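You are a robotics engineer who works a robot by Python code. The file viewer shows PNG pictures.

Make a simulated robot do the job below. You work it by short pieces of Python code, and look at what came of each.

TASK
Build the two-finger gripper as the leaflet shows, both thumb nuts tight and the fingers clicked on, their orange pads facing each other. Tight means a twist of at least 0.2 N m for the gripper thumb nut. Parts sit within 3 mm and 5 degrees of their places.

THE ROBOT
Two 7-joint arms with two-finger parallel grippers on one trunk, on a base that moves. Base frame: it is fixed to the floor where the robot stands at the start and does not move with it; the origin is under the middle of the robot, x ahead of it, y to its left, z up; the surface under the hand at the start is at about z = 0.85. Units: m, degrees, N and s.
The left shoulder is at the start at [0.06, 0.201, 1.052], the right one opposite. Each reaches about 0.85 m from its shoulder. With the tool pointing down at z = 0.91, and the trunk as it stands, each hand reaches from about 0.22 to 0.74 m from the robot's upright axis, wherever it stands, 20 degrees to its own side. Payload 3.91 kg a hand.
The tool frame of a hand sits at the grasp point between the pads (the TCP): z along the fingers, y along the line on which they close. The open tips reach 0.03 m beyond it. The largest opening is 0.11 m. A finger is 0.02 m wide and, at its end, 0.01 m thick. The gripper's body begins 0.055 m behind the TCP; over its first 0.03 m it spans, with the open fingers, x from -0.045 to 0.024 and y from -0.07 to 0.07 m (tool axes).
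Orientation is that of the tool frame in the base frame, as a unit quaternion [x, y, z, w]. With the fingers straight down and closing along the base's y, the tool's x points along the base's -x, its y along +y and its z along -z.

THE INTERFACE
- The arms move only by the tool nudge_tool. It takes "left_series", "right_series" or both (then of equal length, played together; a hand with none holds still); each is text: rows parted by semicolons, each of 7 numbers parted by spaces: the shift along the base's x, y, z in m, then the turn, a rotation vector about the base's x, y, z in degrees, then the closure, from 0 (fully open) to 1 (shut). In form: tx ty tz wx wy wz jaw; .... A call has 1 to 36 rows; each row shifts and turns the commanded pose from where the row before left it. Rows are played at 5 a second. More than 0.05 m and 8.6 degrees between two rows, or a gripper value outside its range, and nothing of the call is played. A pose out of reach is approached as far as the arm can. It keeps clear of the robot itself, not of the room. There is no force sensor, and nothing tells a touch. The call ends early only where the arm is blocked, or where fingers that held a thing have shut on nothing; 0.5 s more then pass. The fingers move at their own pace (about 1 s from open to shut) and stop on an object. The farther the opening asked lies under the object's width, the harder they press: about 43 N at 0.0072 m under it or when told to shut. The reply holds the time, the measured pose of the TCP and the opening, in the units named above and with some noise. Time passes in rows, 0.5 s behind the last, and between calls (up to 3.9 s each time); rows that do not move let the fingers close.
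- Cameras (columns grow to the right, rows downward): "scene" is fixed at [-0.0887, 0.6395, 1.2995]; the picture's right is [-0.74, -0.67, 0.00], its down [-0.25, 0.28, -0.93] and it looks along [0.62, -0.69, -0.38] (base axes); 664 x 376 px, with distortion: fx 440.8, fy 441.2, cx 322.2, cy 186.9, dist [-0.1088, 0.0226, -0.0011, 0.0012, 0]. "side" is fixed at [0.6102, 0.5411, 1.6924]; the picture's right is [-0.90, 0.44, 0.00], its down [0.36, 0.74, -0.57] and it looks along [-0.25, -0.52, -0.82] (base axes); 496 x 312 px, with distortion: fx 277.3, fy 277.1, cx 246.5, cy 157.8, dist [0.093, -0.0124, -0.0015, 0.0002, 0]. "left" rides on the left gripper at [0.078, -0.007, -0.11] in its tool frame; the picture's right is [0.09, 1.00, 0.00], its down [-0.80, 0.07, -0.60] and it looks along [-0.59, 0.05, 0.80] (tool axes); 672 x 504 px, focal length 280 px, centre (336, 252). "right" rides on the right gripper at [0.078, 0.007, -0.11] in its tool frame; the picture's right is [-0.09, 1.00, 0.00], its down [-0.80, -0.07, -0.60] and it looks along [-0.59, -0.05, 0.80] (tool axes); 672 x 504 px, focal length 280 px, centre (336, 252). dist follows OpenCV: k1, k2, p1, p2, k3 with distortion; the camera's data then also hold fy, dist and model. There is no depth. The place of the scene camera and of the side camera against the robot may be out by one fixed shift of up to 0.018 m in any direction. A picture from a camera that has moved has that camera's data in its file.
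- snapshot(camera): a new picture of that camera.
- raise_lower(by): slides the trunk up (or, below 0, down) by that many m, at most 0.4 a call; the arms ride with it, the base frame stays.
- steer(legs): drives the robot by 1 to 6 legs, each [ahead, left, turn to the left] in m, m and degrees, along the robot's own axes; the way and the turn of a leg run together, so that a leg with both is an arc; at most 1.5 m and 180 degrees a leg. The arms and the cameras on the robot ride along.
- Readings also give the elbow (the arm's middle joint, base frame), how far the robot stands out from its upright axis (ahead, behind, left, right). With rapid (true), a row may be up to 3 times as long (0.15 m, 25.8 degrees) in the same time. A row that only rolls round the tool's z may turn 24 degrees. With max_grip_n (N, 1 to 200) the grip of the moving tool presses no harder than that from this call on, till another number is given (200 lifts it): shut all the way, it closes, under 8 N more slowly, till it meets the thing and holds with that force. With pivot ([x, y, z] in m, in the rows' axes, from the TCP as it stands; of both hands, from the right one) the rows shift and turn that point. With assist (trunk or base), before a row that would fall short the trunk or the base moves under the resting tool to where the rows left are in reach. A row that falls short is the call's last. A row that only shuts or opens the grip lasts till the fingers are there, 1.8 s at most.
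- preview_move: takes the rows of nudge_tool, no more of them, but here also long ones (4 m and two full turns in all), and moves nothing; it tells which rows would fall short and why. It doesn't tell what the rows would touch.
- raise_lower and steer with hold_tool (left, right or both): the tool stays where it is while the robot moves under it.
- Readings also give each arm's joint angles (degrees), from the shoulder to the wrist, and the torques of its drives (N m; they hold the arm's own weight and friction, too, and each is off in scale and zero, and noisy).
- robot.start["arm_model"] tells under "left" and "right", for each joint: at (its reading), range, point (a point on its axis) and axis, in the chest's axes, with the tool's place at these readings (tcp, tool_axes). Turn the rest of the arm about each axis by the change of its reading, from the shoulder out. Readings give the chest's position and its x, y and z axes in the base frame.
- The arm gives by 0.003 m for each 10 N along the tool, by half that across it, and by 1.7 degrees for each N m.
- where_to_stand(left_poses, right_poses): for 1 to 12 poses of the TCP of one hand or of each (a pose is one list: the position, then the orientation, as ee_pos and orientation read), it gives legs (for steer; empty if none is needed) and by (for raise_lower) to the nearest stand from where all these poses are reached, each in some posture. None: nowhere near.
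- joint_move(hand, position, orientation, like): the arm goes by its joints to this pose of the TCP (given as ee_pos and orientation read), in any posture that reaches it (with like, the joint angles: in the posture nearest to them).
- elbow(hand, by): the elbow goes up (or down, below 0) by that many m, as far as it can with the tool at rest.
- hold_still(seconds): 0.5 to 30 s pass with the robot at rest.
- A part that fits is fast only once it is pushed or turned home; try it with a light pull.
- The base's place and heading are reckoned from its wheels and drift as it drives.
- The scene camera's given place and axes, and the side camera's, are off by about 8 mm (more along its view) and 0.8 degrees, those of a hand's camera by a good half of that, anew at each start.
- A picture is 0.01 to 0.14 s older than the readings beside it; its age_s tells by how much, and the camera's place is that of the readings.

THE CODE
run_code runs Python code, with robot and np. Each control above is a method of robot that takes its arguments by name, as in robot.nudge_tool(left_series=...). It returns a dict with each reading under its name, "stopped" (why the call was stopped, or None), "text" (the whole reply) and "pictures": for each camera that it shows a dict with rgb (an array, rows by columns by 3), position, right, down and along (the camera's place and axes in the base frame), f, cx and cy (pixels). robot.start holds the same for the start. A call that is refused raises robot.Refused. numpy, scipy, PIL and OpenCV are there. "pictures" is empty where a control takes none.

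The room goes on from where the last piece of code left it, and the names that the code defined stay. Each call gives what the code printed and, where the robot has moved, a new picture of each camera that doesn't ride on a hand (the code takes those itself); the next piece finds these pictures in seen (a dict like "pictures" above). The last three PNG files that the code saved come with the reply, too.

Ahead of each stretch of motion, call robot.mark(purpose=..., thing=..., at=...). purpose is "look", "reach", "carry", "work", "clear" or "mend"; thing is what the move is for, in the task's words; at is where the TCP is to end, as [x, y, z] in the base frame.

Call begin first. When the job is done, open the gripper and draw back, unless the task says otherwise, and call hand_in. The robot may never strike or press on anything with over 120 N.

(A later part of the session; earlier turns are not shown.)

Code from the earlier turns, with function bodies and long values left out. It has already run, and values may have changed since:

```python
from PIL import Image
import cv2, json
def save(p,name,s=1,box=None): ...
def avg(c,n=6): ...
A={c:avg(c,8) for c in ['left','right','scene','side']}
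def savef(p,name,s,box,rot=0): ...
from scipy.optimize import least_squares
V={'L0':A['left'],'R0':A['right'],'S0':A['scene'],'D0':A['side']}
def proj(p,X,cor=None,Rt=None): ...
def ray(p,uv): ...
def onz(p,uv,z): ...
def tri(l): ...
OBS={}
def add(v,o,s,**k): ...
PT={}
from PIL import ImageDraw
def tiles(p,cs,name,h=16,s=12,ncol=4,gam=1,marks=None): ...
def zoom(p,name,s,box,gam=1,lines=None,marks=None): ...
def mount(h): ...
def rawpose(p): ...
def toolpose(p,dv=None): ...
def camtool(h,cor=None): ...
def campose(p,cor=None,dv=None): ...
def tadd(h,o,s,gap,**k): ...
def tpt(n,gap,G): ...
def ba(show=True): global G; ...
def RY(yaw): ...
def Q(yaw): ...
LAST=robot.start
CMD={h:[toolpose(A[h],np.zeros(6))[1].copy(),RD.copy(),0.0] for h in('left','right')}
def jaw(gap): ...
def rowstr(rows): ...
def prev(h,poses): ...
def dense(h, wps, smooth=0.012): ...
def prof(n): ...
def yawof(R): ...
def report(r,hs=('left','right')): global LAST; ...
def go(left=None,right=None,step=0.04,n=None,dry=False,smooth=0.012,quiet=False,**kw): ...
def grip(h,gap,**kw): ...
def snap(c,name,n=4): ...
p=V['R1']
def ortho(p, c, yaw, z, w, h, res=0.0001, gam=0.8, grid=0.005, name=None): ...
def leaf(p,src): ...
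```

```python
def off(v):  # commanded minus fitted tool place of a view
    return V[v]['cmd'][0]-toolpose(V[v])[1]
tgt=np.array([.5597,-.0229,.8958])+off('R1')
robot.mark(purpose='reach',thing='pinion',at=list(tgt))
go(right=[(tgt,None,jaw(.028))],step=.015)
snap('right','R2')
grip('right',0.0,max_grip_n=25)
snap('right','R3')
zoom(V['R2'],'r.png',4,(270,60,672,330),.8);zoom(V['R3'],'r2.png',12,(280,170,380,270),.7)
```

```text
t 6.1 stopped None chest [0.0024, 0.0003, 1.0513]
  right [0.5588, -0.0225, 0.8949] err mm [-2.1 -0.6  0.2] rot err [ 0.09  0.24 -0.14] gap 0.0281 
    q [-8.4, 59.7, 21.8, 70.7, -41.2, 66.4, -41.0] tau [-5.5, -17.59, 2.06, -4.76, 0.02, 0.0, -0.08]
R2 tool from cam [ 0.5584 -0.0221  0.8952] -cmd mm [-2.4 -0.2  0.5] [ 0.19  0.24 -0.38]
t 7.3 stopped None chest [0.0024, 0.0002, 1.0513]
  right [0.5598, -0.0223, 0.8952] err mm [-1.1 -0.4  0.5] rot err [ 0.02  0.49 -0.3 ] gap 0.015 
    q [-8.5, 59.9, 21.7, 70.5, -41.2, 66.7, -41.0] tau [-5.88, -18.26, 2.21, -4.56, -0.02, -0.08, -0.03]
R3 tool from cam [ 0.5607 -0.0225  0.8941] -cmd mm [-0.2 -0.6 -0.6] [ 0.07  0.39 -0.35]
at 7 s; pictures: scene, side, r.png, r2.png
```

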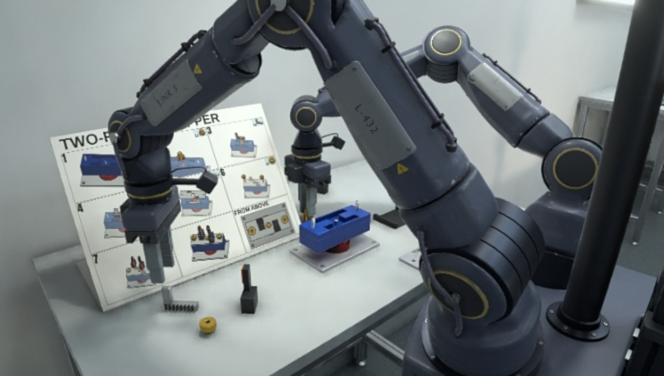

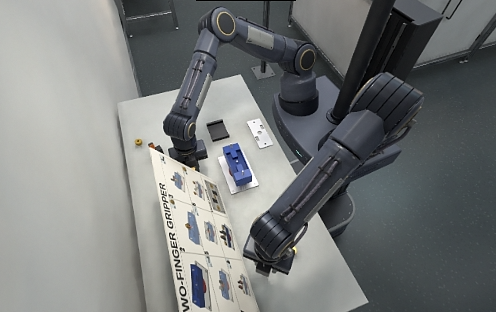

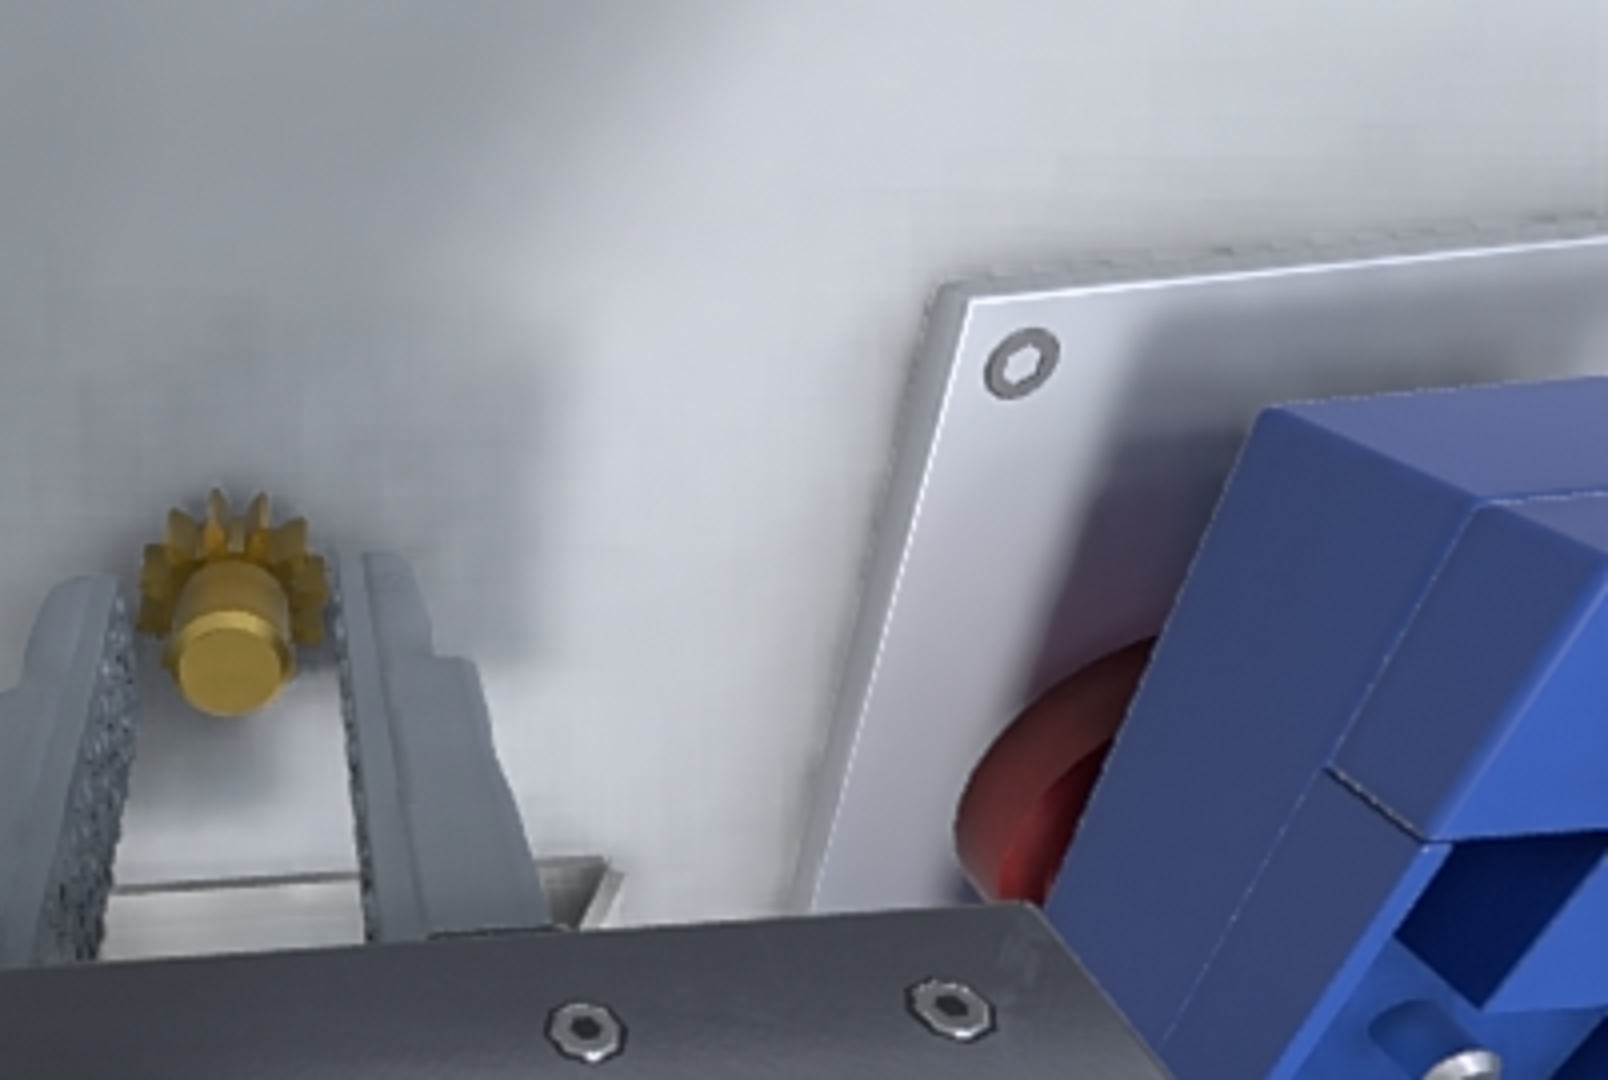

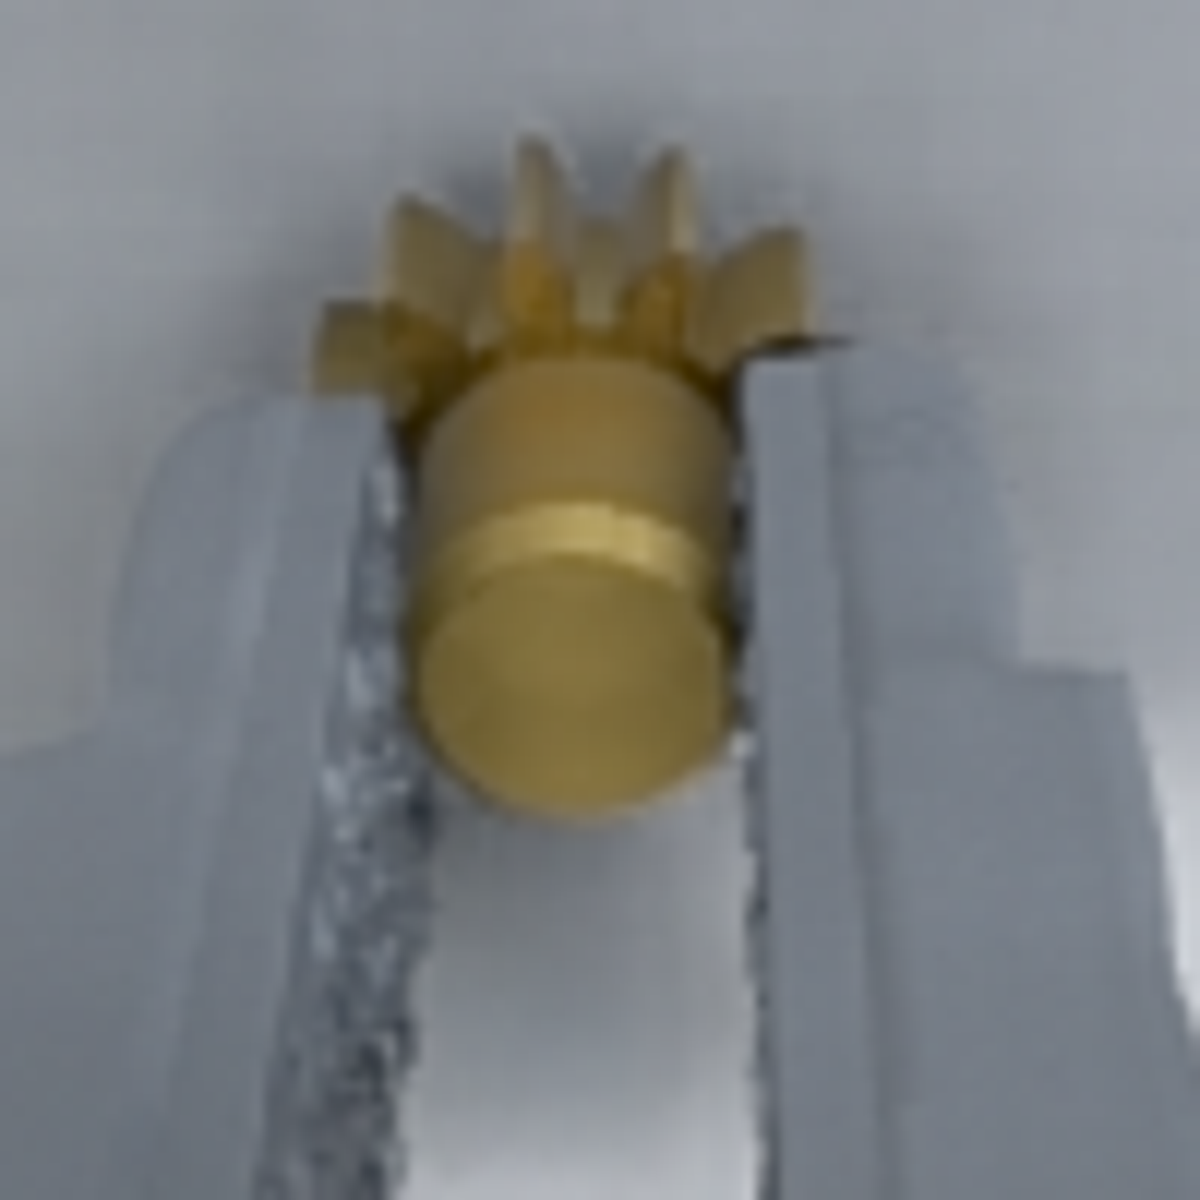

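```python
add('R2',(270,60),4,b10=(968,299),s10=(1021,363),pinion=(229,670),i10=(1484,1009))
p0=CMD['right'][0].copy()
tgt=np.array([.4218,.0385,1.0])
robot.mark(purpose='carry',thing='pinion',at=[.421,.038,.952])
go(right=[(p0+[0,0,.075],None,None),([.50,.003,1.005],RY(82),None),(tgt,RY(79.6),None)],step=.03)
snap('right','R4')
zoom(V['R4'],'r.png',6,(230,70,440,300),.8);zoom(V['R4'],'r2.png',14,(285,135,375,245),.7)
```

```text
t 9.8 stopped None chest [0.002, 0.0004, 1.0513]
  right [0.4205, 0.0401, 1.0005] err mm [-1.3  1.6  0.5] rot err [0.18 0.15 0.01] gap 0.015 
    q [-20.7, 41.6, 25.3, 90.3, -33.4, 69.4, -20.4] tau [-4.0, -13.53, 2.0, -5.56, 0.03, 0.07, -0.04]
R4 tool from cam [0.4209 0.0387 1.0012] -cmd mm [-0.9  0.2  1.2] [0.21 0.15 0.05]
at 10 s; pictures: scene, side, r.png, r2.png
```

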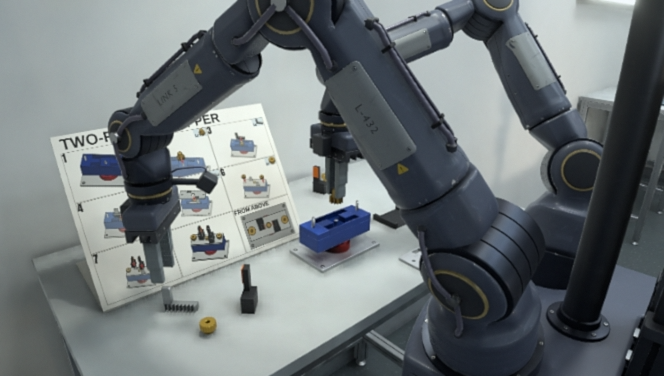

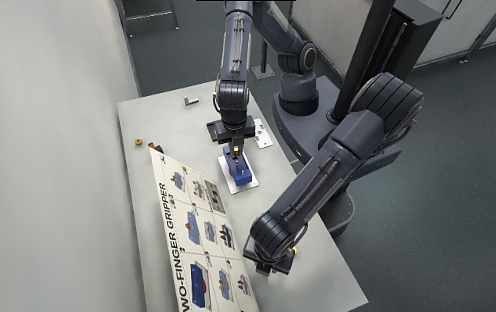

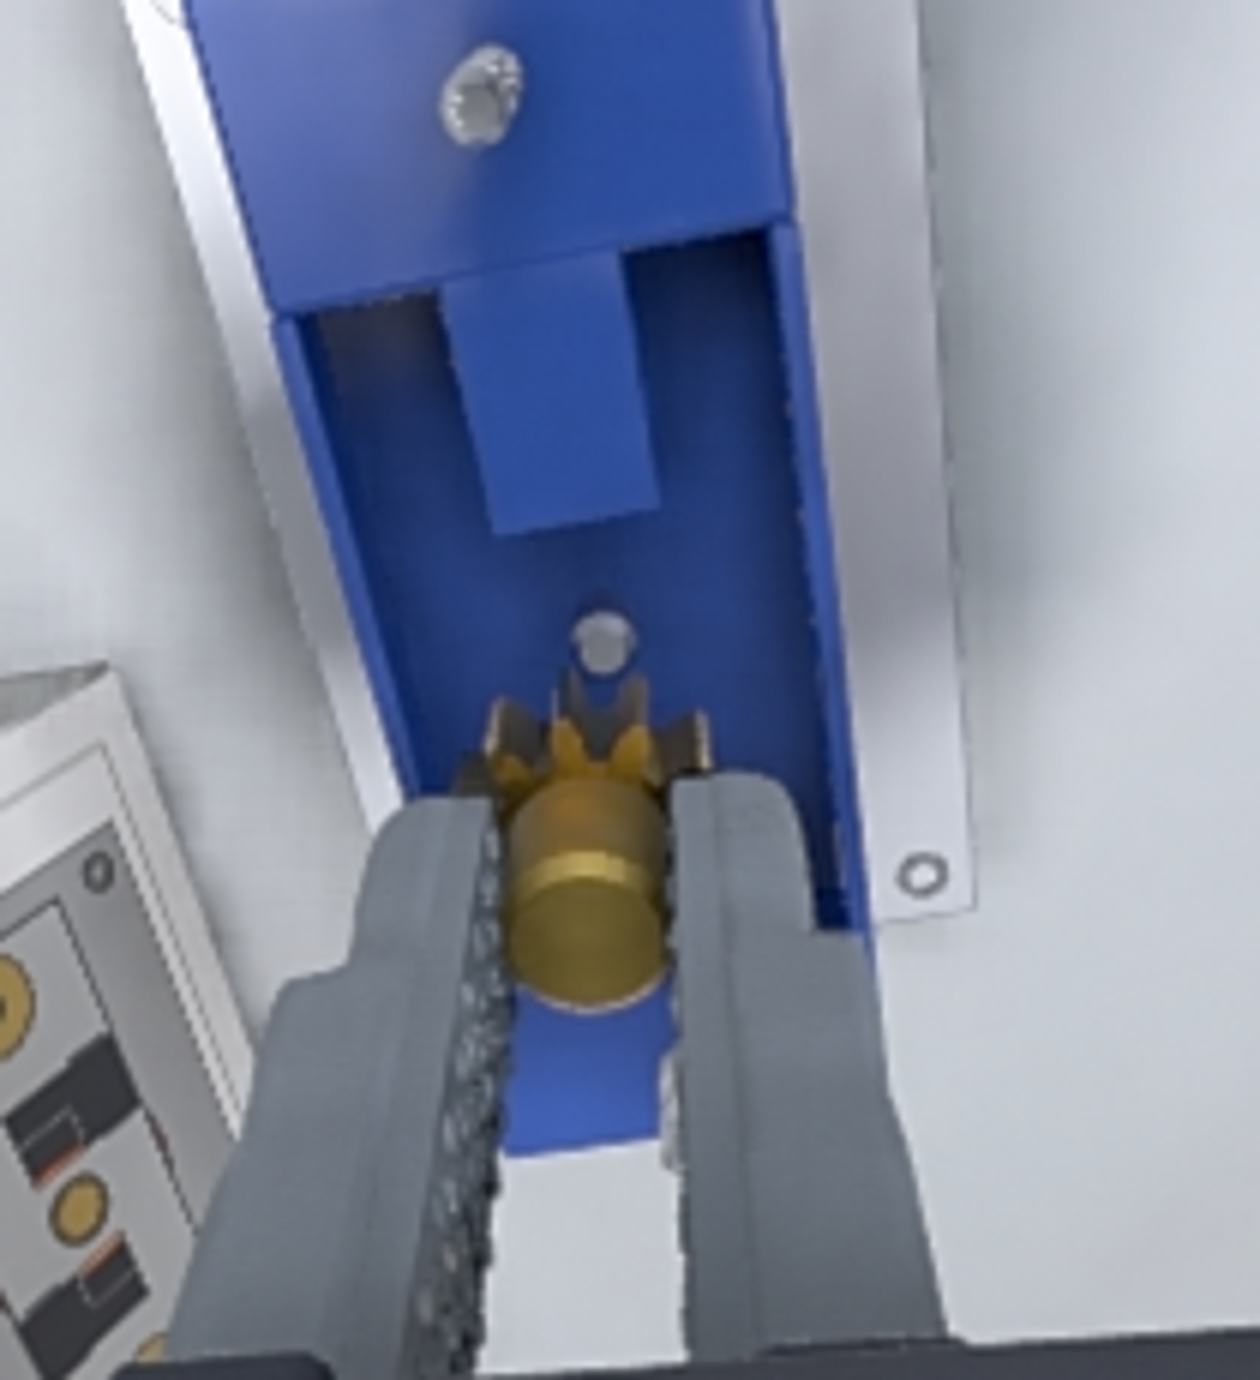

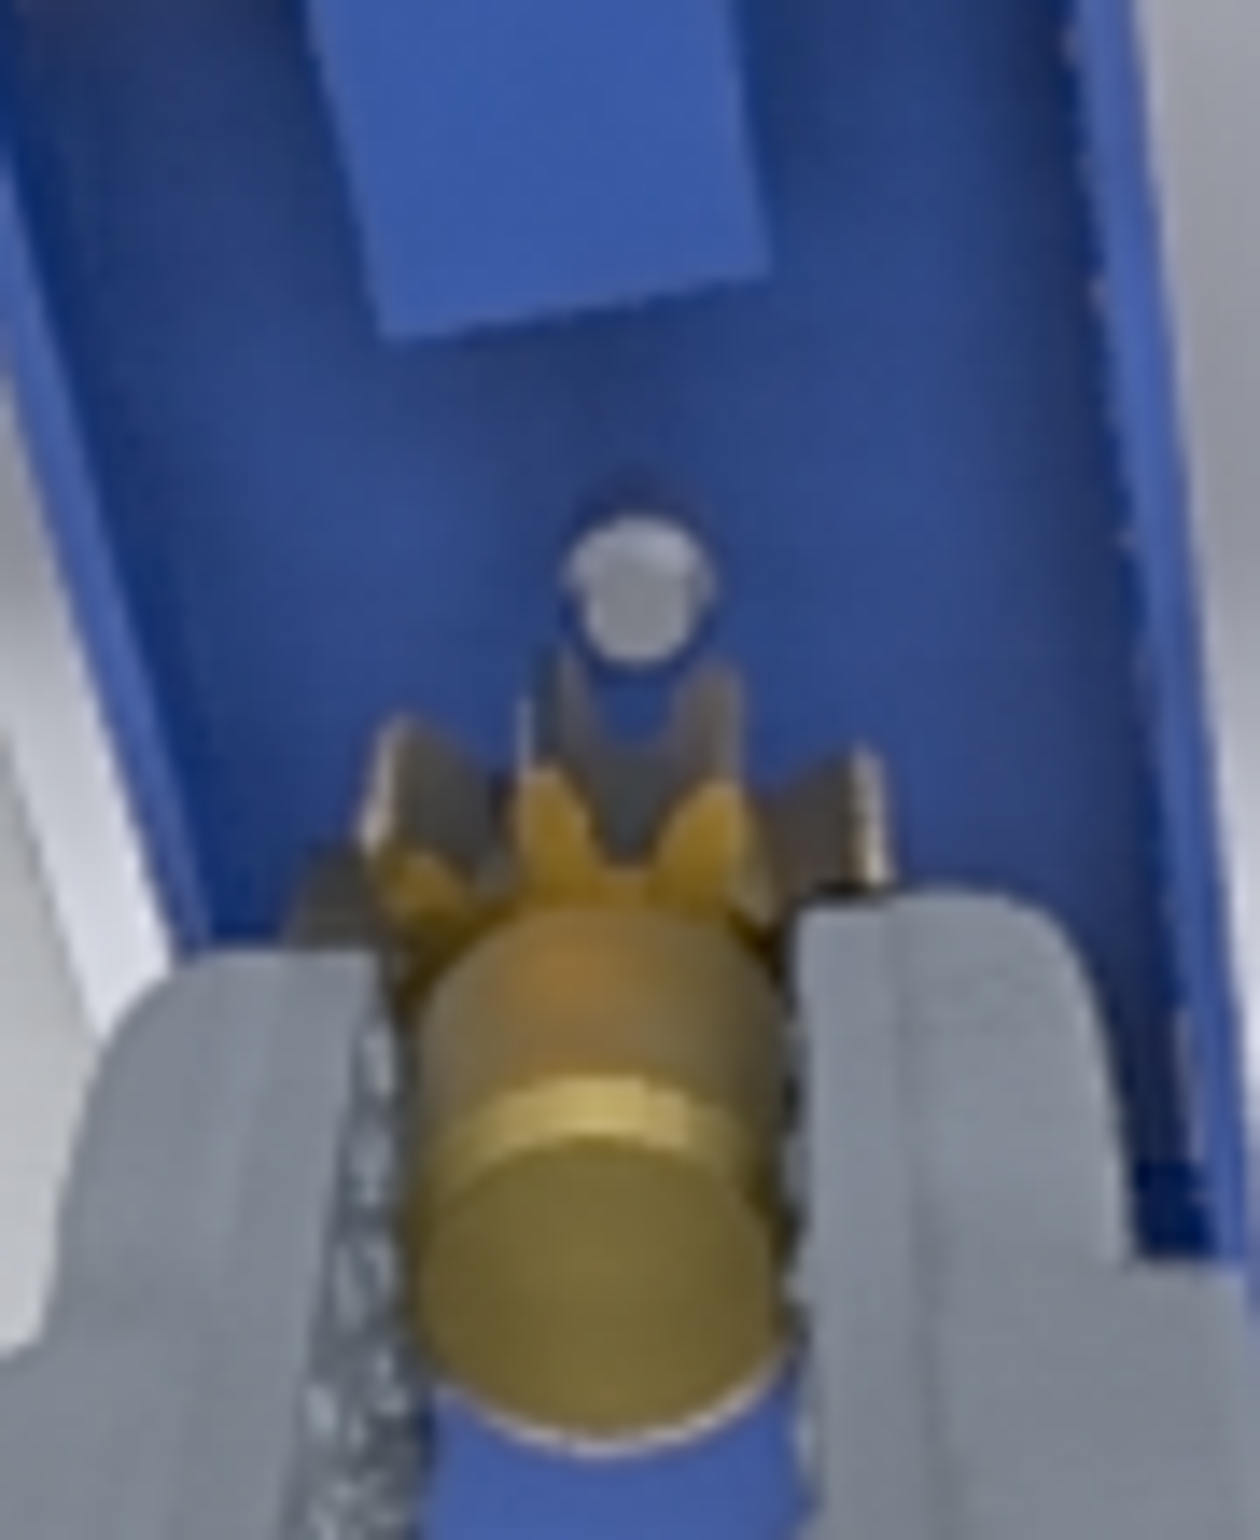

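```python
add('R4',(230,70),6,st0=(475,112),s01=(923,874),b01=(975,907),j10=(438,288),j00=(620,252),w10=(298,316),w00=(772,228))
add('R4',(285,135),14,pin=(637,606),i10=(385,345),i00=(772,272))
add('R1',(460,95),6,j10=(822,752),j00=(1068,736),w10=(630,772),w00=(1252,720),j01=(660,1387),w01=(810,1378))
add('R0',(420,55),8,j00=(500,447),j10=(463,581),w10=(432,693),w00=(535,327),j01=(1078,451),w01=(1125,331),j11=(1012,590),w11=(970,697))
tadd('right',(285,135),14,.015,fpm=(380,950),fpp=(797,908))
ba()
def intool(p,uv,zt):
    M,m=camtool(p['cam']);d=M@np.array([(uv[0]-336)/280,(uv[1]-252)/280,1]);return m+d*(zt-m[2])/d[2]
R_,t_=toolpose(V['R2']);pt=R_.T@(PT['pinion']-t_);print('pinion top in tool at R2',pt)
print('held R3',intool(V['R3'],np.array((280,170))+np.array((572,681))/12,pt[2]),'R4',intool(V['R4'],np.array((285,135))+np.array((598,1288))/14,pt[2]))
```

```text
left [-3.8465  0.9426 -6.403 ] [-0.1837 -0.3846 -0.031 ] sd [0.1848 0.841  1.1604] [0.0967 0.0643 0.0462]
right [ 4.4533 -0.1223  3.5783] [ 0.3834 -0.1763  0.1924] sd [0.185  0.8346 1.1492] [0.0924 0.0642 0.0438]
scene [ 5.4789 -7.702   0.4862] [ 0.0652 -0.4736 -0.7761] sd [1.8605 2.4439 1.7876] [0.1372 0.1127 0.1375]
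side [-14.2203   3.3398  17.5968] [ 0.521  -0.1908  0.1937] sd [3.633  3.8017 2.5103] [0.2208 0.2175 0.1401]
G [ 0.0096  0.0301  0.0006  0.0233 -0.0633  0.0456  0.025 ] [0.0001 0.0014 0.0001 0.0005 0.0014 0.0004 0.0002]
L0 [-0.1872  0.1145  0.9607] [ 0.0315 -0.0202 -0.0121]
R0 [-0.4079  0.5496 -0.3929] [-0.0131  0.0244  0.0494]
L1 [-0.0978 -0.4024  0.0044] [-0.0026  0.0089 -0.014 ]
R1 [-0.3648  0.1182 -1.221 ] [ 0.0045 -0.0138 -0.0172]
R2 [ 0.6829 -0.699   0.3148] [-0.0155  0.0139  0.0027]
R4 [0.4709 0.271  0.1557] [ 0.0053 -0.0078  0.0197]
[0.1, 0.3, 0.1, 0.2, 0.3, 0.1, 0.1, 0.1, 0.3, 0.3, 0.1, 0.2, 0.4, 0.3, 0.1, 0.2, 0.3, 0.6]
b00 [ 0.3636 -0.0358  0.857 ] {'L0': 0.4, 'R0': 0.8, 'S0': 0.6, 'R1': 0.2}
b01 [0.3792 0.1214 0.857 ] {'L0': 0.4, 'R0': 0.1, 'S0': 0.1, 'D0': 0.4, 'R4': 0.2}
s00 [ 0.373  -0.0284  0.8582] {'L0': 0.2, 'R0': 0.1, 'S0': 0.2, 'R1': 0.1}
s01 [0.387  0.1121 0.8585] {'L0': 0.0, 'R0': 0.1, 'S0': 0.3, 'R4': 0.2}
h00 [ 0.3868 -0.0295  0.9196] {'L0': 0.2, 'R0': 0.1, 'S0': 0.4, 'D0': 0.0}
h01 [0.4003 0.1113 0.9196] {'L0': 0.1, 'R0': 0.2, 'S0': 0.2, 'D0': 0.4}
h11 [0.4547 0.1063 0.9195] {'L0': 0.2, 'R0': 0.1, 'S0': 0.5, 'D0': 0.4}
h10 [ 0.4405 -0.0355  0.9195] {'L0': 0.3, 'R0': 0.5, 'S0': 0.1, 'D0': 0.1, 'R1': 0.3}
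pin [0.4205 0.0379 0.9167] {'L0': 0.1, 'R0': 0.4, 'S0': 0.4, 'D0': 0.2, 'R1': 0.2, 'R4': 0.2}
st0 [ 0.4148 -0.0204  0.9415] {'L0': 0.3, 'R0': 0.2, 'S0': 0.1, 'R4': 0.2}
st1 [0.4265 0.0968 0.94  ] {'L0': 0.5, 'R0': 0.2, 'S0': 0.2}
pinion [ 0.5595 -0.023   0.8766] {'L0': 1.1, 'S0': 0.0, 'R1': 0.4, 'R2': 0.1}
t00 [ 0.3729 -0.2069  0.8636] {'L0': 0.2, 'R0': 0.2, 'S0': 0.1, 'D0': 0.2}
t10 [ 0.4392 -0.214   0.864 ] {'L0': 0.2, 'R0': 0.2, 'S0': 0.1, 'D0': 0.2}
t11 [ 0.448  -0.1248  0.8631] {'L0': 0.2, 'R0': 0.1, 'S0': 0.6, 'D0': 0.6}
t01 [ 0.3814 -0.1182  0.8608] {'L0': 0.1, 'R0': 0.2, 'S0': 0.5, 'D0': 0.3}
c0 [ 0.2634 -0.1428  0.8553] {'L0': 0.0, 'D0': 0.1}
c1 [ 0.275  -0.0257  0.8566] {'L0': 0.1, 'S0': 0.1, 'D0': 0.3}
cc [ 0.2691 -0.084   0.8564] {'L0': 0.0, 'D0': 0.1}
b10 [ 0.4617 -0.0457  0.8571] {'R0': 0.3, 'D0': 0.8, 'R1': 0.4, 'R2': 0.3}
b11 [0.4771 0.1126 0.8571] {'R0': 0.1, 'S0': 0.3, 'D0': 0.2}
s10 [ 0.4541 -0.0364  0.8578] {'R0': 0.1, 'R1': 0.1, 'R2': 0.1}
nutR [ 0.6975 -0.237   0.8664] {'R0': 0.0, 'S0': 0.2, 'D0': 0.2}
postR [ 0.4673 -0.3608  0.8909] {'R0': 0.3, 'S0': 0.4, 'D0': 0.2, 'L0': 0.2}
fingR [ 0.657  -0.1562  0.9219] {'R0': 0.2, 'S0': 0.2, 'D0': 0.2}
nutL [0.3964 0.3592 0.8676] {'L0': 0.3, 'S0': 0.3, 'D0': 0.2, 'L1': 0.2}
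postL [0.491  0.374  0.8907] {'L0': 0.5, 'S0': 0.4, 'D0': 0.4, 'L1': 0.3}
fingL [0.4076 0.2723 0.9211] {'L0': 0.2, 'S0': 0.3, 'D0': 0.2}
i10 [0.4281 0.021  0.9199] {'R1': 0.1, 'R0': 0.3, 'R2': 0.3, 'R4': 0.3}
i00 [0.4096 0.0229 0.9202] {'R1': 0.3, 'R0': 0.1, 'R4': 0.4}
i11 [0.4316 0.0536 0.9198] {'R1': 0.1, 'R0': 0.3}
i01 [0.413  0.0552 0.92  ] {'R1': 0.0, 'R0': 0.1}
f11 [0.4313 0.0535 0.9078] {'R1': 0.1, 'R0': 0.1}
f01 [0.4131 0.0553 0.9077] {'R1': 0.0, 'R0': 0.1}
j10 [ 0.4257 -0.0049  0.9198] {'R4': 0.2, 'R1': 0.1, 'R0': 0.2}
j00 [ 0.4069 -0.0032  0.9205] {'R4': 0.1, 'R1': 0.0, 'R0': 0.3}
w10 [ 0.441  -0.0062  0.9198] {'R4': 0.4, 'R1': 0.2, 'R0': 0.6}
w00 [ 0.3915 -0.0011  0.9195] {'R4': 0.3, 'R1': 0.1, 'R0': 0.4}
j01 [0.4152 0.0808 0.9199] {'R1': 0.2, 'R0': 0.4}
w01 [0.3997 0.0816 0.9204] {'R1': 0.2, 'R0': 0.3}
pinion top in tool at R2 [ 0.0003 -0.0005  0.0189]
held R3 [ 0.0008 -0.0002  0.0189] R4 [ 0.0006 -0.0002  0.0189]
at 10 s; pictures: none, as the robot has not moved
```

```python
from scipy.ndimage import map_coordinates
HC=np.array([.4205,.0381,.9199]);HY=84.3
EU=np.array([np.cos(np.radians(HY)),np.sin(np.radians(HY)),0]);EV=np.array([-EU[1],EU[0],0]);EZ=np.array([0,0,1.])
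HR=np.array([EU,EV,EZ]).T
def H(u,v,w=0): return HC+HR@np.array([u,v,w])/1000
def toH(X): return (np.array(X)-HC)@HR*1000
def held(p,pt):
    R,t=toolpose(p);return t+R@np.array(pt)
PIN_B=np.array([.0007,-.0002,.0437])
e=toH(held(V['R4'],PIN_B));print(e)
tgt=CMD['right'][0]+HR@(np.array([0,0,-.5])-e)/1000
go(right=[(tgt,None,None)],step=.012)
snap('right','R5')
def hedges():
    E=[]
    for s in(1,-1):
        E+=[((-42,24.9*s,0),(42,24.9*s,0))]
        for t in(1,-1):
            E+=[((16.3*t,9.35*s,0),(42.2*t,9.35*s,0)),((42.2*t,9.35*s,0),(42.2*t,24.9*s,0))]
        E+=[((16.3*s,-9.35,0),(16.3*s,9.35,0)),((70.9*s,-27.3,0),(70.9*s,27.3,0)),((-70.9,27.3*s,0),(70.9,27.3*s,0))]
    return [np.array([H(*a),H(*b)]) for a,b in E]
def circ(c,r,n=40): 
    a=np.linspace(0,2*np.pi,n);return np.array(c)+r*np.stack([np.cos(a),np.sin(a),0*a],1)
def hlines(p): return [proj(p,e) for e in hedges()]+[proj(p,circ(H(s*58.8,0,21),.002)) for s in(1,-1)]
zoom(V['R5'],'r.png',5,(200,20,440,300),.8,hlines(V['R5']));zoom(V['R5'],'r2.png',8,(240,60,400,230),.8)
print(toH(held(V['R5'],PIN_B)))
```

```text
[ 0.4036 -0.7618 37.7742]
t 11.2 stopped None chest [0.002, 0.0003, 1.0522]
  right [0.4177, 0.0389, 0.9633] err mm [-3.3  0.7  1.6] rot err [0.18 0.15 0.01] gap 0.015 
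    q [-19.2, 44.6, 25.0, 93.8, -36.6, 63.9, -18.0] tau [-4.72, -12.9, 1.81, -4.84, -0.03, -0.1, -0.02]
R5 tool from cam [0.4196 0.0378 0.9623] -cmd mm [-1.4 -0.4  0.6] [ 0.19  0.13 -0.02]
[-1.0013  0.8525 -1.2947]
at 11 s; pictures: scene, side, r.png, r2.png
```

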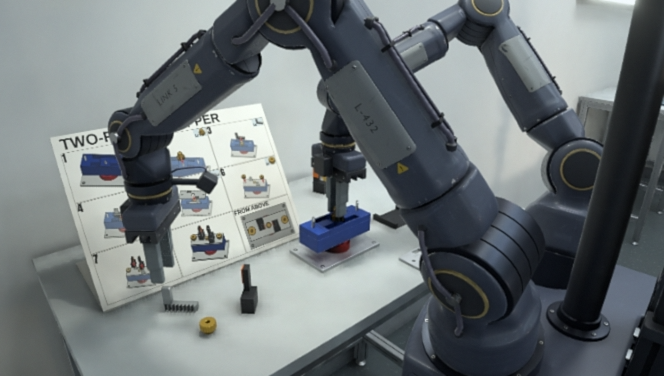

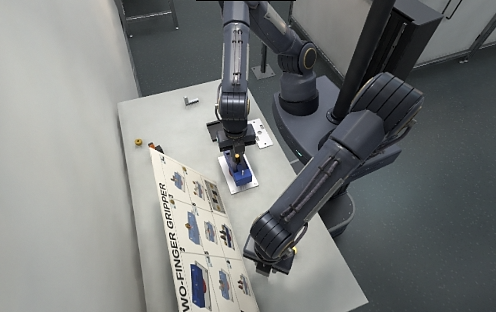

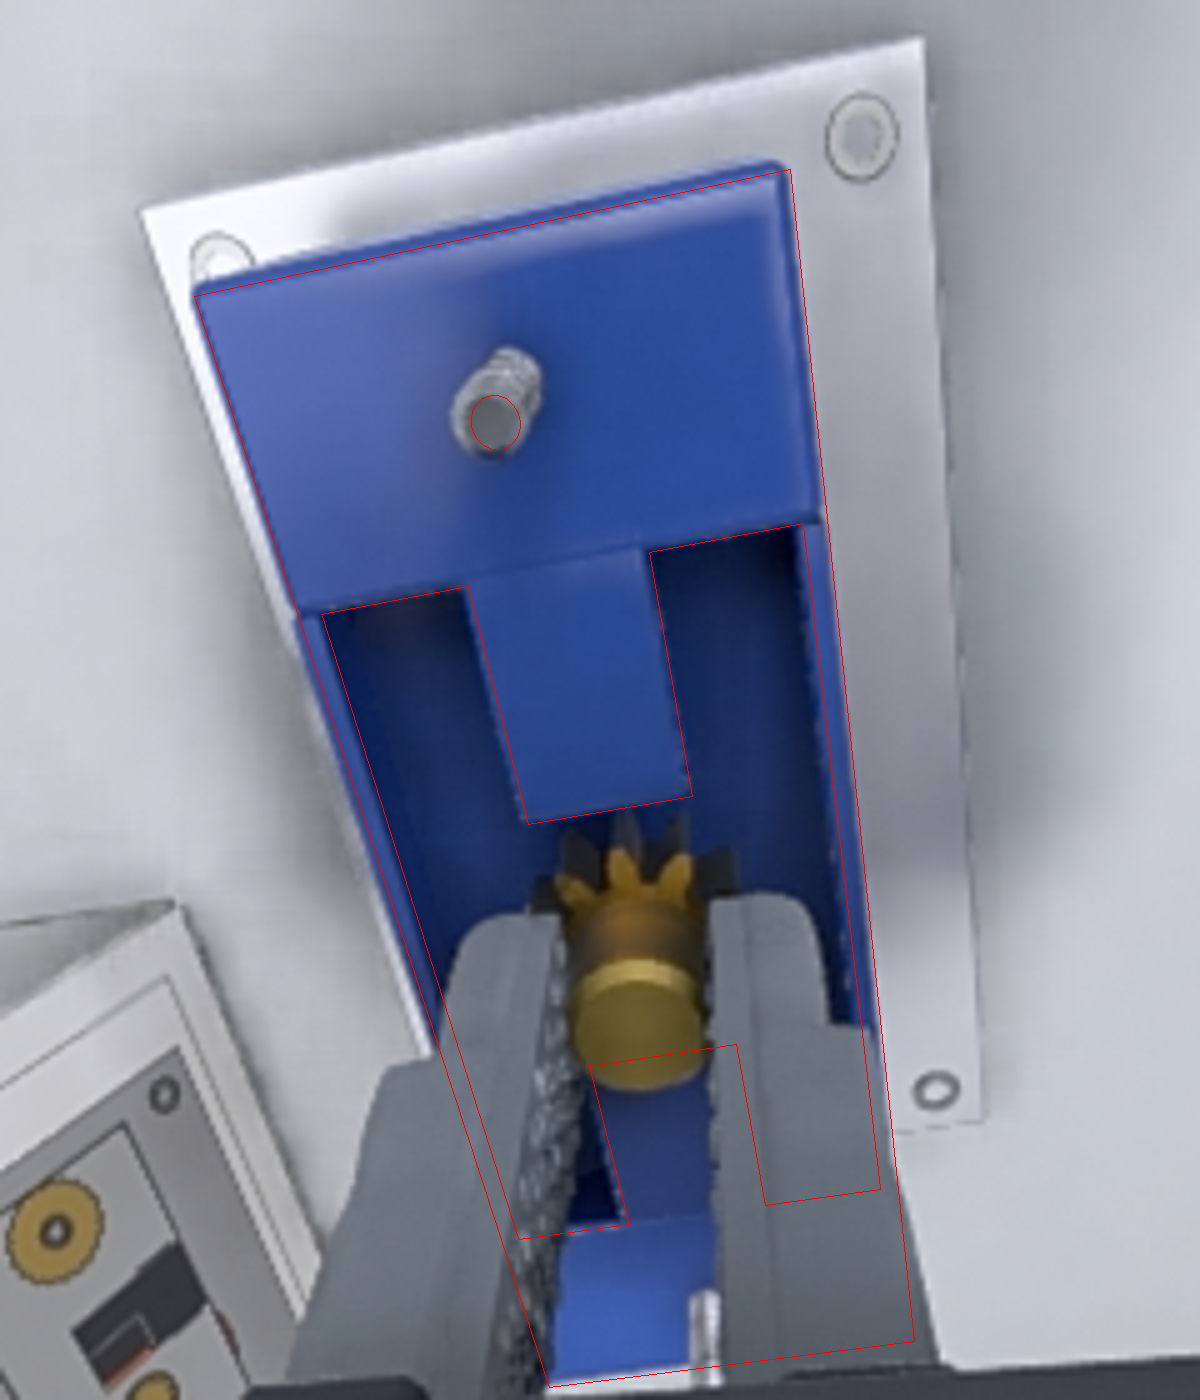

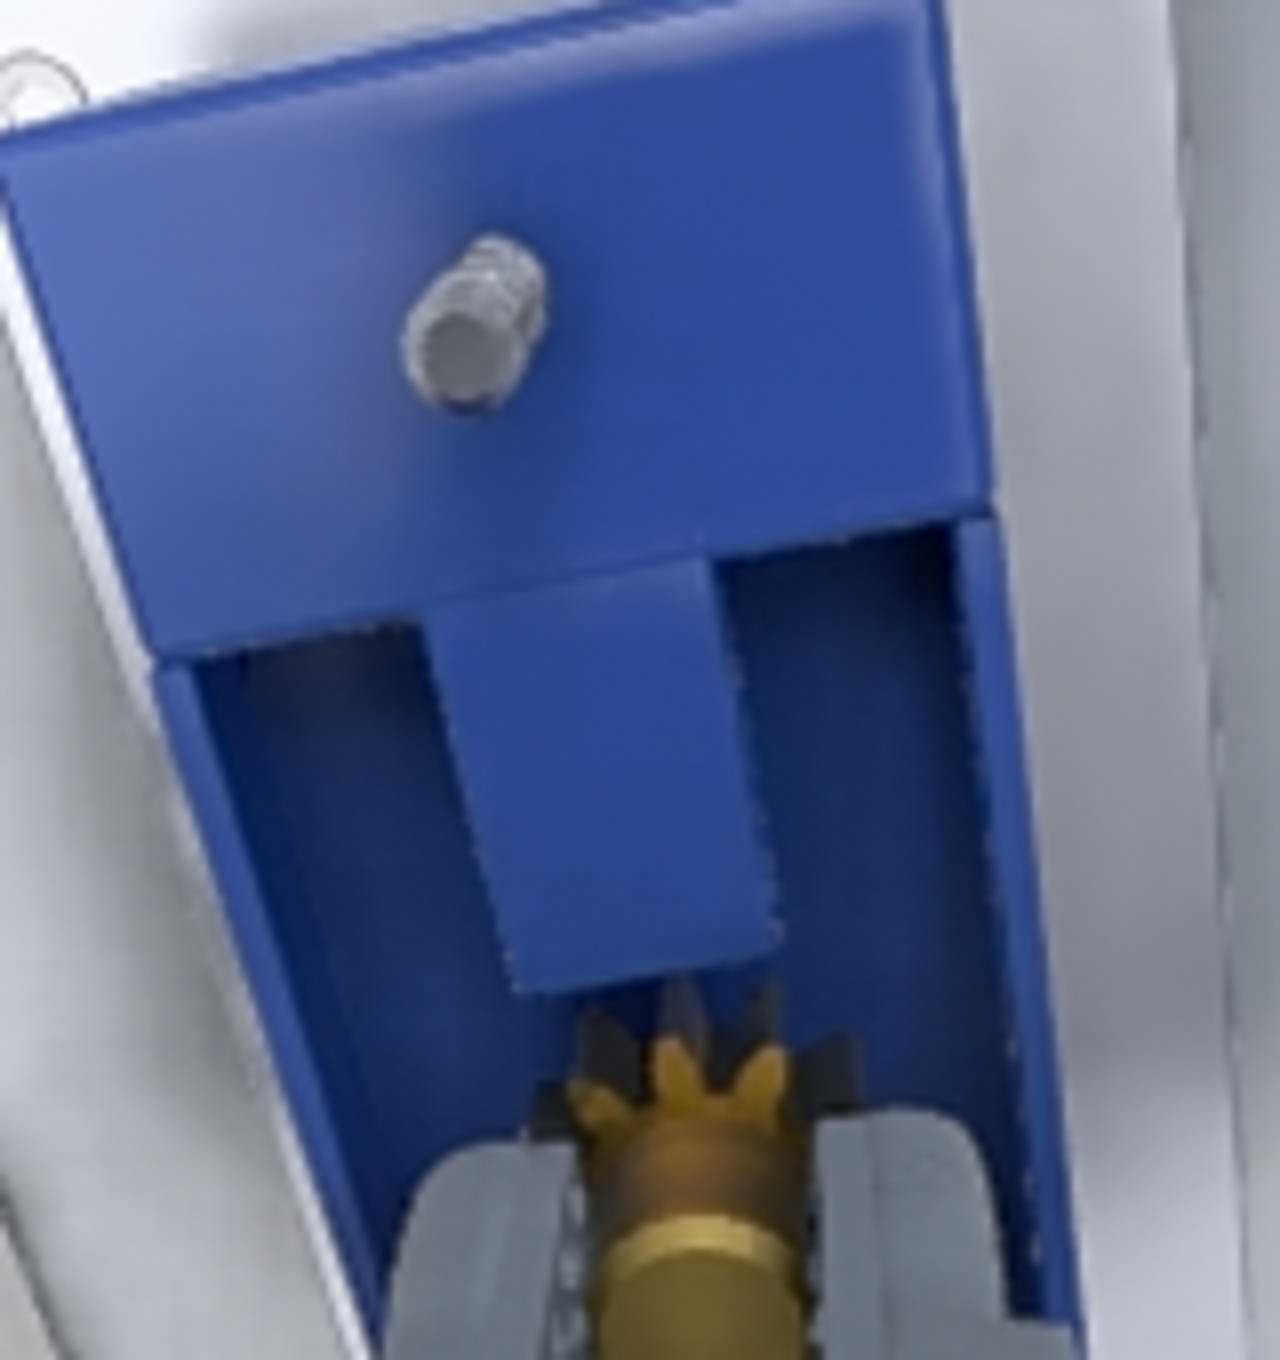

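```python
add('R5',(240,60),8,st0=(463,353),j10=(421,615),j00=(710,561),w10=(192,660),w00=(956,521),i10=(519,997),i00=(780,948))
add('R5',(200,20),5,s00=(861,137),s01=(936,1090),b00=(922,38),b10=(140,212),j11=(623,1222))
ba(False)
for n in ['pin','st0','st1','i10','i00','i11','i01','j10','j00','j01','j11','w10','w00','w01','f11','h00','h01','h10','h11','s00','s01','s10','b00','b01','b10','b11']: print(n,toH(PT[n]).round(2))
R_,t_=toolpose(V['R2']);pt=R_.T@(PT['pinion']-t_)
q=intool(V['R4'],np.array((285,135))+np.array((598,1288))/14,pt[2]);print(pt,q)
PIN_B=q+[0,0,.0248]
print(toH(held(V['R5'],PIN_B)))
```

```text
left [-3.8724  0.927  -6.3615] [-0.1911 -0.3774 -0.0297] sd [0.1814 0.8355 1.1582] [0.0906 0.0636 0.0457]
right [ 4.4864 -0.1221  3.6298] [ 0.3867 -0.188   0.1922] sd [0.1775 0.8286 1.1468] [0.0824 0.0614 0.0432]
scene [ 5.501  -7.315   0.5192] [ 0.0746 -0.48   -0.7493] sd [1.8541 2.4311 1.7497] [0.1353 0.1123 0.1371]
side [-14.0829   3.3045  17.5989] [ 0.5044 -0.2073  0.1977] sd [3.62   3.7943 2.4971] [0.2202 0.2162 0.1396]
G [ 0.0096  0.0301  0.0006  0.0232 -0.0632  0.0457  0.0251] [0.0001 0.0014 0.0001 0.0005 0.0014 0.0004 0.0002]
L0 [-0.1687  0.0785  0.8348] [ 0.0342 -0.0243 -0.0133]
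R0 [-0.3344  0.52   -0.54  ] [-0.0138  0.0146  0.049 ]
L1 [-0.0176 -0.3812 -0.0132] [-0.0022  0.0072 -0.0142]
R1 [-0.2617  0.1485 -1.531 ] [ 0.0119 -0.0281 -0.0081]
R2 [ 0.8278 -0.651   0.0743] [-0.0134  0.0069  0.0042]
R4 [0.583  0.1753 0.0562] [ 0.0049 -0.0168  0.0087]
R5 [-0.4347  0.0708  0.6885] [-0.0217  0.0309  0.0006]
[0.1, 0.2, 0.1, 0.2, 0.3, 0.1, 0.1, 0.1, 0.3, 0.3, 0.1, 0.2, 0.4, 0.4, 0.0, 0.2, 0.3, 0.7]
pin [-0.16 -0.22 -3.51]
st0 [-58.87  -0.16  21.23]
st1 [59.04 -0.28 19.75]
i10 [-16.21  -9.45  -0.32]
i00 [-16.34   9.22  -0.14]
i11 [16.55 -9.67 -0.43]
i01 [16.29  9.02 -0.22]
j10 [-42.25  -9.59  -0.47]
j00 [-42.41   9.28   0.21]
j01 [41.91  9.37 -0.32]
j11 [32.91 -7.59 11.76]
w10 [-42.07 -24.91  -0.43]
w00 [-41.84  24.79  -0.77]
w01 [41.18 24.84  0.17]
f11 [ 16.4   -9.37 -12.47]
h00 [-70.67  26.67  -0.61]
h01 [70.85 27.16 -0.62]
h10 [-71.28 -27.39  -0.74]
h11 [ 71.31 -27.46  -0.69]
s00 [-70.87  40.58 -62.17]
s01 [ 70.38  40.45 -61.83]
s10 [-70.72 -41.04 -62.39]
b00 [-79.15  48.99 -63.2 ]
b01 [ 78.86  49.19 -63.19]
b10 [-79.16 -49.45 -63.13]
b11 [ 79.74 -49.17 -63.15]
[ 0.0003 -0.0005  0.0189] [ 0.0006 -0.0002  0.0189]
[-0.9107  1.2878 -0.5771]
at 11 s; pictures: none, as the robot has not moved
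```

```python
del OBS['j11']['R0']
HC=H(0,-.17,-.35)
def fmask(h,gap,extra=()):
    m=np.zeros((504,672),np.uint8);ct=camtool(h)
    def box(x0,x1,y0,y1,z0,z1):
        P_=np.array([[x,y,z] for x in(x0,x1) for y in(y0,y1) for z in(z0,z1)])
        cv2.fillConvexPoly(m,cv2.convexHull(proj(A[h],P_,Rt=ct).astype(np.int32)),1)
    for s in(1,-1):
        box(-.0105,.0105,s*gap/2,s*(gap/2+.0125),-.06,.031);box(-.012,.012,s*gap/2,s*(gap/2+.017),-.06,.005)
    box(-.03,.024,-.075,.075,-.09,-.053)
    for b in extra: box(*b)
    m[300:]=1
    return cv2.dilate(m,np.ones((7,7),np.uint8))
def edgeobs(p,E,mask,rng=2.5,thr=6,sp=.0012):
    im=p['rgb'];out=[];ts=np.arange(-rng-.5,rng+.51,.25)
    for a,b in E:
        n=max(2,int(np.linalg.norm(b-a)/sp));X=a+(b-a)*((np.arange(n)+.5)/n)[1:-1,None]
        if len(X)==0: continue
        uv=proj(p,X);d=proj(p,b)-proj(p,a);d/=np.linalg.norm(d);nr=np.array([-d[1],d[0]])
        for x,u in zip(X,uv):
            if not(4<u[0]<668 and 4<u[1]<500) or (mask is not None and mask[int(u[1]),int(u[0])]): continue
            S=u+ts[:,None]*nr-.5
            c=np.stack([map_coordinates(im[...,k],[S[:,1],S[:,0]],order=1) for k in range(3)],1)
            g=np.linalg.norm(c[4:]-c[:-4],axis=1);t=ts[2:-2];i=g.argmax()
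            if g[i]<thr or i==0 or i==len(g)-1: continue
            w=np.clip(g-.6*g[i],0,None)*(abs(t-t[i])<=1);out.append((x,u+nr*(w@t/w.sum()),nr))
    return out
def fitview(v,gap,extra=(),E=None,pts=(),quiet=False):
    p=V[v];p['dv']=np.zeros(6);m=fmask(p['cam'],gap,extra);E=hedges() if E is None else E
    for rng in(3.5,2,1.5):
        o=edgeobs(p,E,m,rng);X=np.array([a[0] for a in o]);U=np.array([a[1] for a in o]);N=np.array([a[2] for a in o])
        def f(dv):
            Rt=campose(p,None,dv);r=list(((proj(p,X,Rt=Rt)-U)*N).sum(1)/.7)
            for x,uv in pts: r+=list((proj(p,x,Rt=Rt)-uv)/.3)
            return np.r_[r,dv[:3]/.0007,dv[3:]/.001]
        s=least_squares(f,p['dv'],loss='soft_l1',x_scale=.001);p['dv']=s.x
    if not quiet: print(v,'n',len(o),'rms',np.sqrt(np.mean((s.fun[:len(o)]*.7)**2)).round(2),'dv',(s.x[:3]*1000).round(2),np.degrees(s.x[3:]).round(2))
PB=[(-.015,.015,-.015,.015,.018,.045)]
print(toH(held(V['R5'],PIN_B)))
fitview('R5',.015,PB);e=toH(held(V['R5'],PIN_B));print(e)
tgt=CMD['right'][0]+HR@(np.array([0,0,-2])-e)/1000
go(right=[(tgt,None,None)],n=2)
snap('right','R6');fitview('R6',.015,PB);print(toH(held(V['R6'],PIN_B)))
```

```text
[-0.9107  1.4578 -0.2271]
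R5 n 276 rms 0.42 dv [-0.23  0.95 -1.49] [ 0.   -0.01  0.14]
[-0.0003  1.3146 -2.4043]
t 11.7 stopped None chest [0.0021, 0.0004, 1.0521]
  right [0.4205, 0.0385, 0.9628] err mm [-1.8  0.5  0.7] rot err [0.18 0.15 0.01] gap 0.015 
    q [-19.2, 44.8, 24.9, 93.4, -36.5, 64.1, -18.3] tau [-4.71, -13.82, 1.95, -5.12, -0.02, 0.02, -0.03]
R6 tool from cam [0.4214 0.0379 0.9633] -cmd mm [-0.9 -0.2  1.2] [0.23 0.18 0.09]
R6 n 283 rms 0.37 dv [-0.23  1.15 -2.47] [ 0.01 -0.01  0.08]
[ 0.5315 -0.4565 -2.3566]
at 12 s; pictures: scene, side
```

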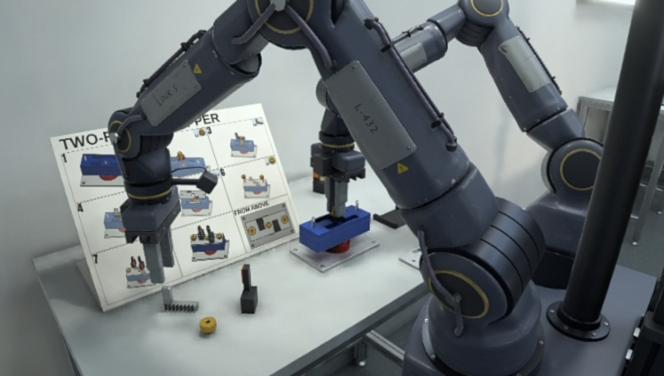

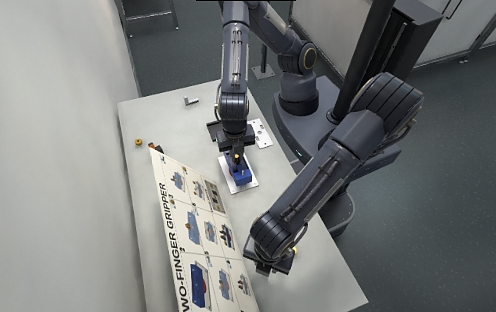

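```python
import io,contextlib
with contextlib.redirect_stdout(io.StringIO()): ba(False)
names=[]
for s in(1,-1):
    names+=[f'wall{s}']
    for t in(1,-1): names+=[f'isl v{s} u{t}',f'end v{s} u{t}']
    names+=[f'islend{s}',f'outU{s}',f'outV{s}']
for i,e in enumerate(hedges()):
    line=names[i].ljust(14)
    for v,gap,ex in(('L0',.11,()),('R0',.11,()),('R1',.042,()),('R4',.015,PB),('R5',.015,PB)):
        o=edgeobs(V[v],[e],fmask(V[v]['cam'],gap,ex),1.5)
        k=1 if abs((e[1]-e[0])@EU)>.01 else 0
        line+=f' {v} {np.median([toH(onz(V[v],a[1],HC[2]))[k] for a in o]):7.2f}({len(o):3d})' if len(o)>3 else ' '*16
    print(line)
```

```text
wall1          L0   24.90(  9) R0   24.84( 68) R1   24.95( 34) R4   24.91( 48) R5   24.84( 30)
isl v1 u1      L0    9.17( 19) R0    9.48( 19)                                                
end v1 u1      L0   43.13( 10) R0   41.88( 10)                                                
isl v1 u-1     L0    9.18( 19) R0    9.20( 19) R1    9.63( 19) R4    9.43( 19) R5    9.36( 15)
end v1 u-1     L0  -42.70( 10) R0  -42.71( 10) R1  -42.13( 10) R4  -42.25( 10) R5  -42.11( 10)
islend1        L0   16.46( 13) R0   15.73( 13)                                                
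outU1          L0   71.79( 43) R0   71.11( 40)                 R4   71.02( 15)                
outV1          L0   27.12(116) R0   27.92(111) R1   27.72( 32) R4   27.78( 84) R5   27.69( 65)
wall-1         L0  -25.18( 62) R0  -25.38( 66) R1  -24.92( 25) R4  -25.05( 33) R5  -25.19( 30)
isl v-1 u1     L0   -9.57( 19) R0   -9.45( 19)                                 R5   -9.97(  4)
end v-1 u1     L0   42.73( 10) R0   41.74( 10)                                                
isl v-1 u-1    L0   -9.62( 19) R0   -9.47( 19) R1   -9.45( 19) R4   -9.50( 19) R5   -9.65( 18)
end v-1 u-1    L0  -42.60( 10) R0  -42.62( 10) R1  -42.16( 10) R4  -42.22( 10) R5  -42.12( 10)
islend-1       L0  -16.48( 13) R0  -16.10( 13) R1  -15.95( 13) R4  -16.26( 13)                
outU-1         L0  -71.35( 43) R0  -71.29( 43) R1  -71.29( 28) R4  -70.74( 33) R5  -70.57( 33)
outV-1         L0  -27.69(102) R0  -27.82(113) R1  -27.64( 49) R4  -27.76( 60) R5  -27.85( 52)
at 12 s; pictures: none, as the robot has not moved
```

```python
HC=H(0,-.07,0)
def hedges(inner=True):
    E=[]
    for s in(1,-1):
        if inner:
            E+=[((-42,25*s,0),(42,25*s,0)),((16.2*s,-9.45,0),(16.2*s,9.45,0))]
            for t in(1,-1):
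                E+=[((16.2*t,9.45*s,0),(42.2*t,9.45*s,0)),((42.2*t,9.45*s,0),(42.2*t,25*s,0))]
        E+=[((70.9*s,-27.3,0),(70.9*s,27.3,0)),((-70.9,27.75*s,0),(70.9,27.75*s,0))]
    return [np.array([H(*a),H(*b)]) for a,b in E]
for v in('R4','R5','R6'):
    fitview(v,.015,PB);print(toH(held(V[v],PIN_B)))
zoom(V['R6'],'r.png',5,(200,20,440,300),.8,hlines(V['R6']),[proj(V['R6'],PT[n]) for n in('s00','s01','s10','b00','b10')])
```

```text
R4 n 353 rms 0.41 dv [ 0.76  1.19 -0.76] [-0.05 -0.01  0.08]
[ 1.3815 -0.7582 37.2421]
R5 n 268 rms 0.32 dv [-0.46  1.    0.59] [-0.03 -0.    0.15]
[ 0.0083  1.6159 -0.3273]
R6 n 277 rms 0.34 dv [-0.36  1.19 -0.6 ] [-0.03  0.    0.06]
[ 0.5237 -0.2474 -0.4802]
at 12 s; pictures: r.png
```

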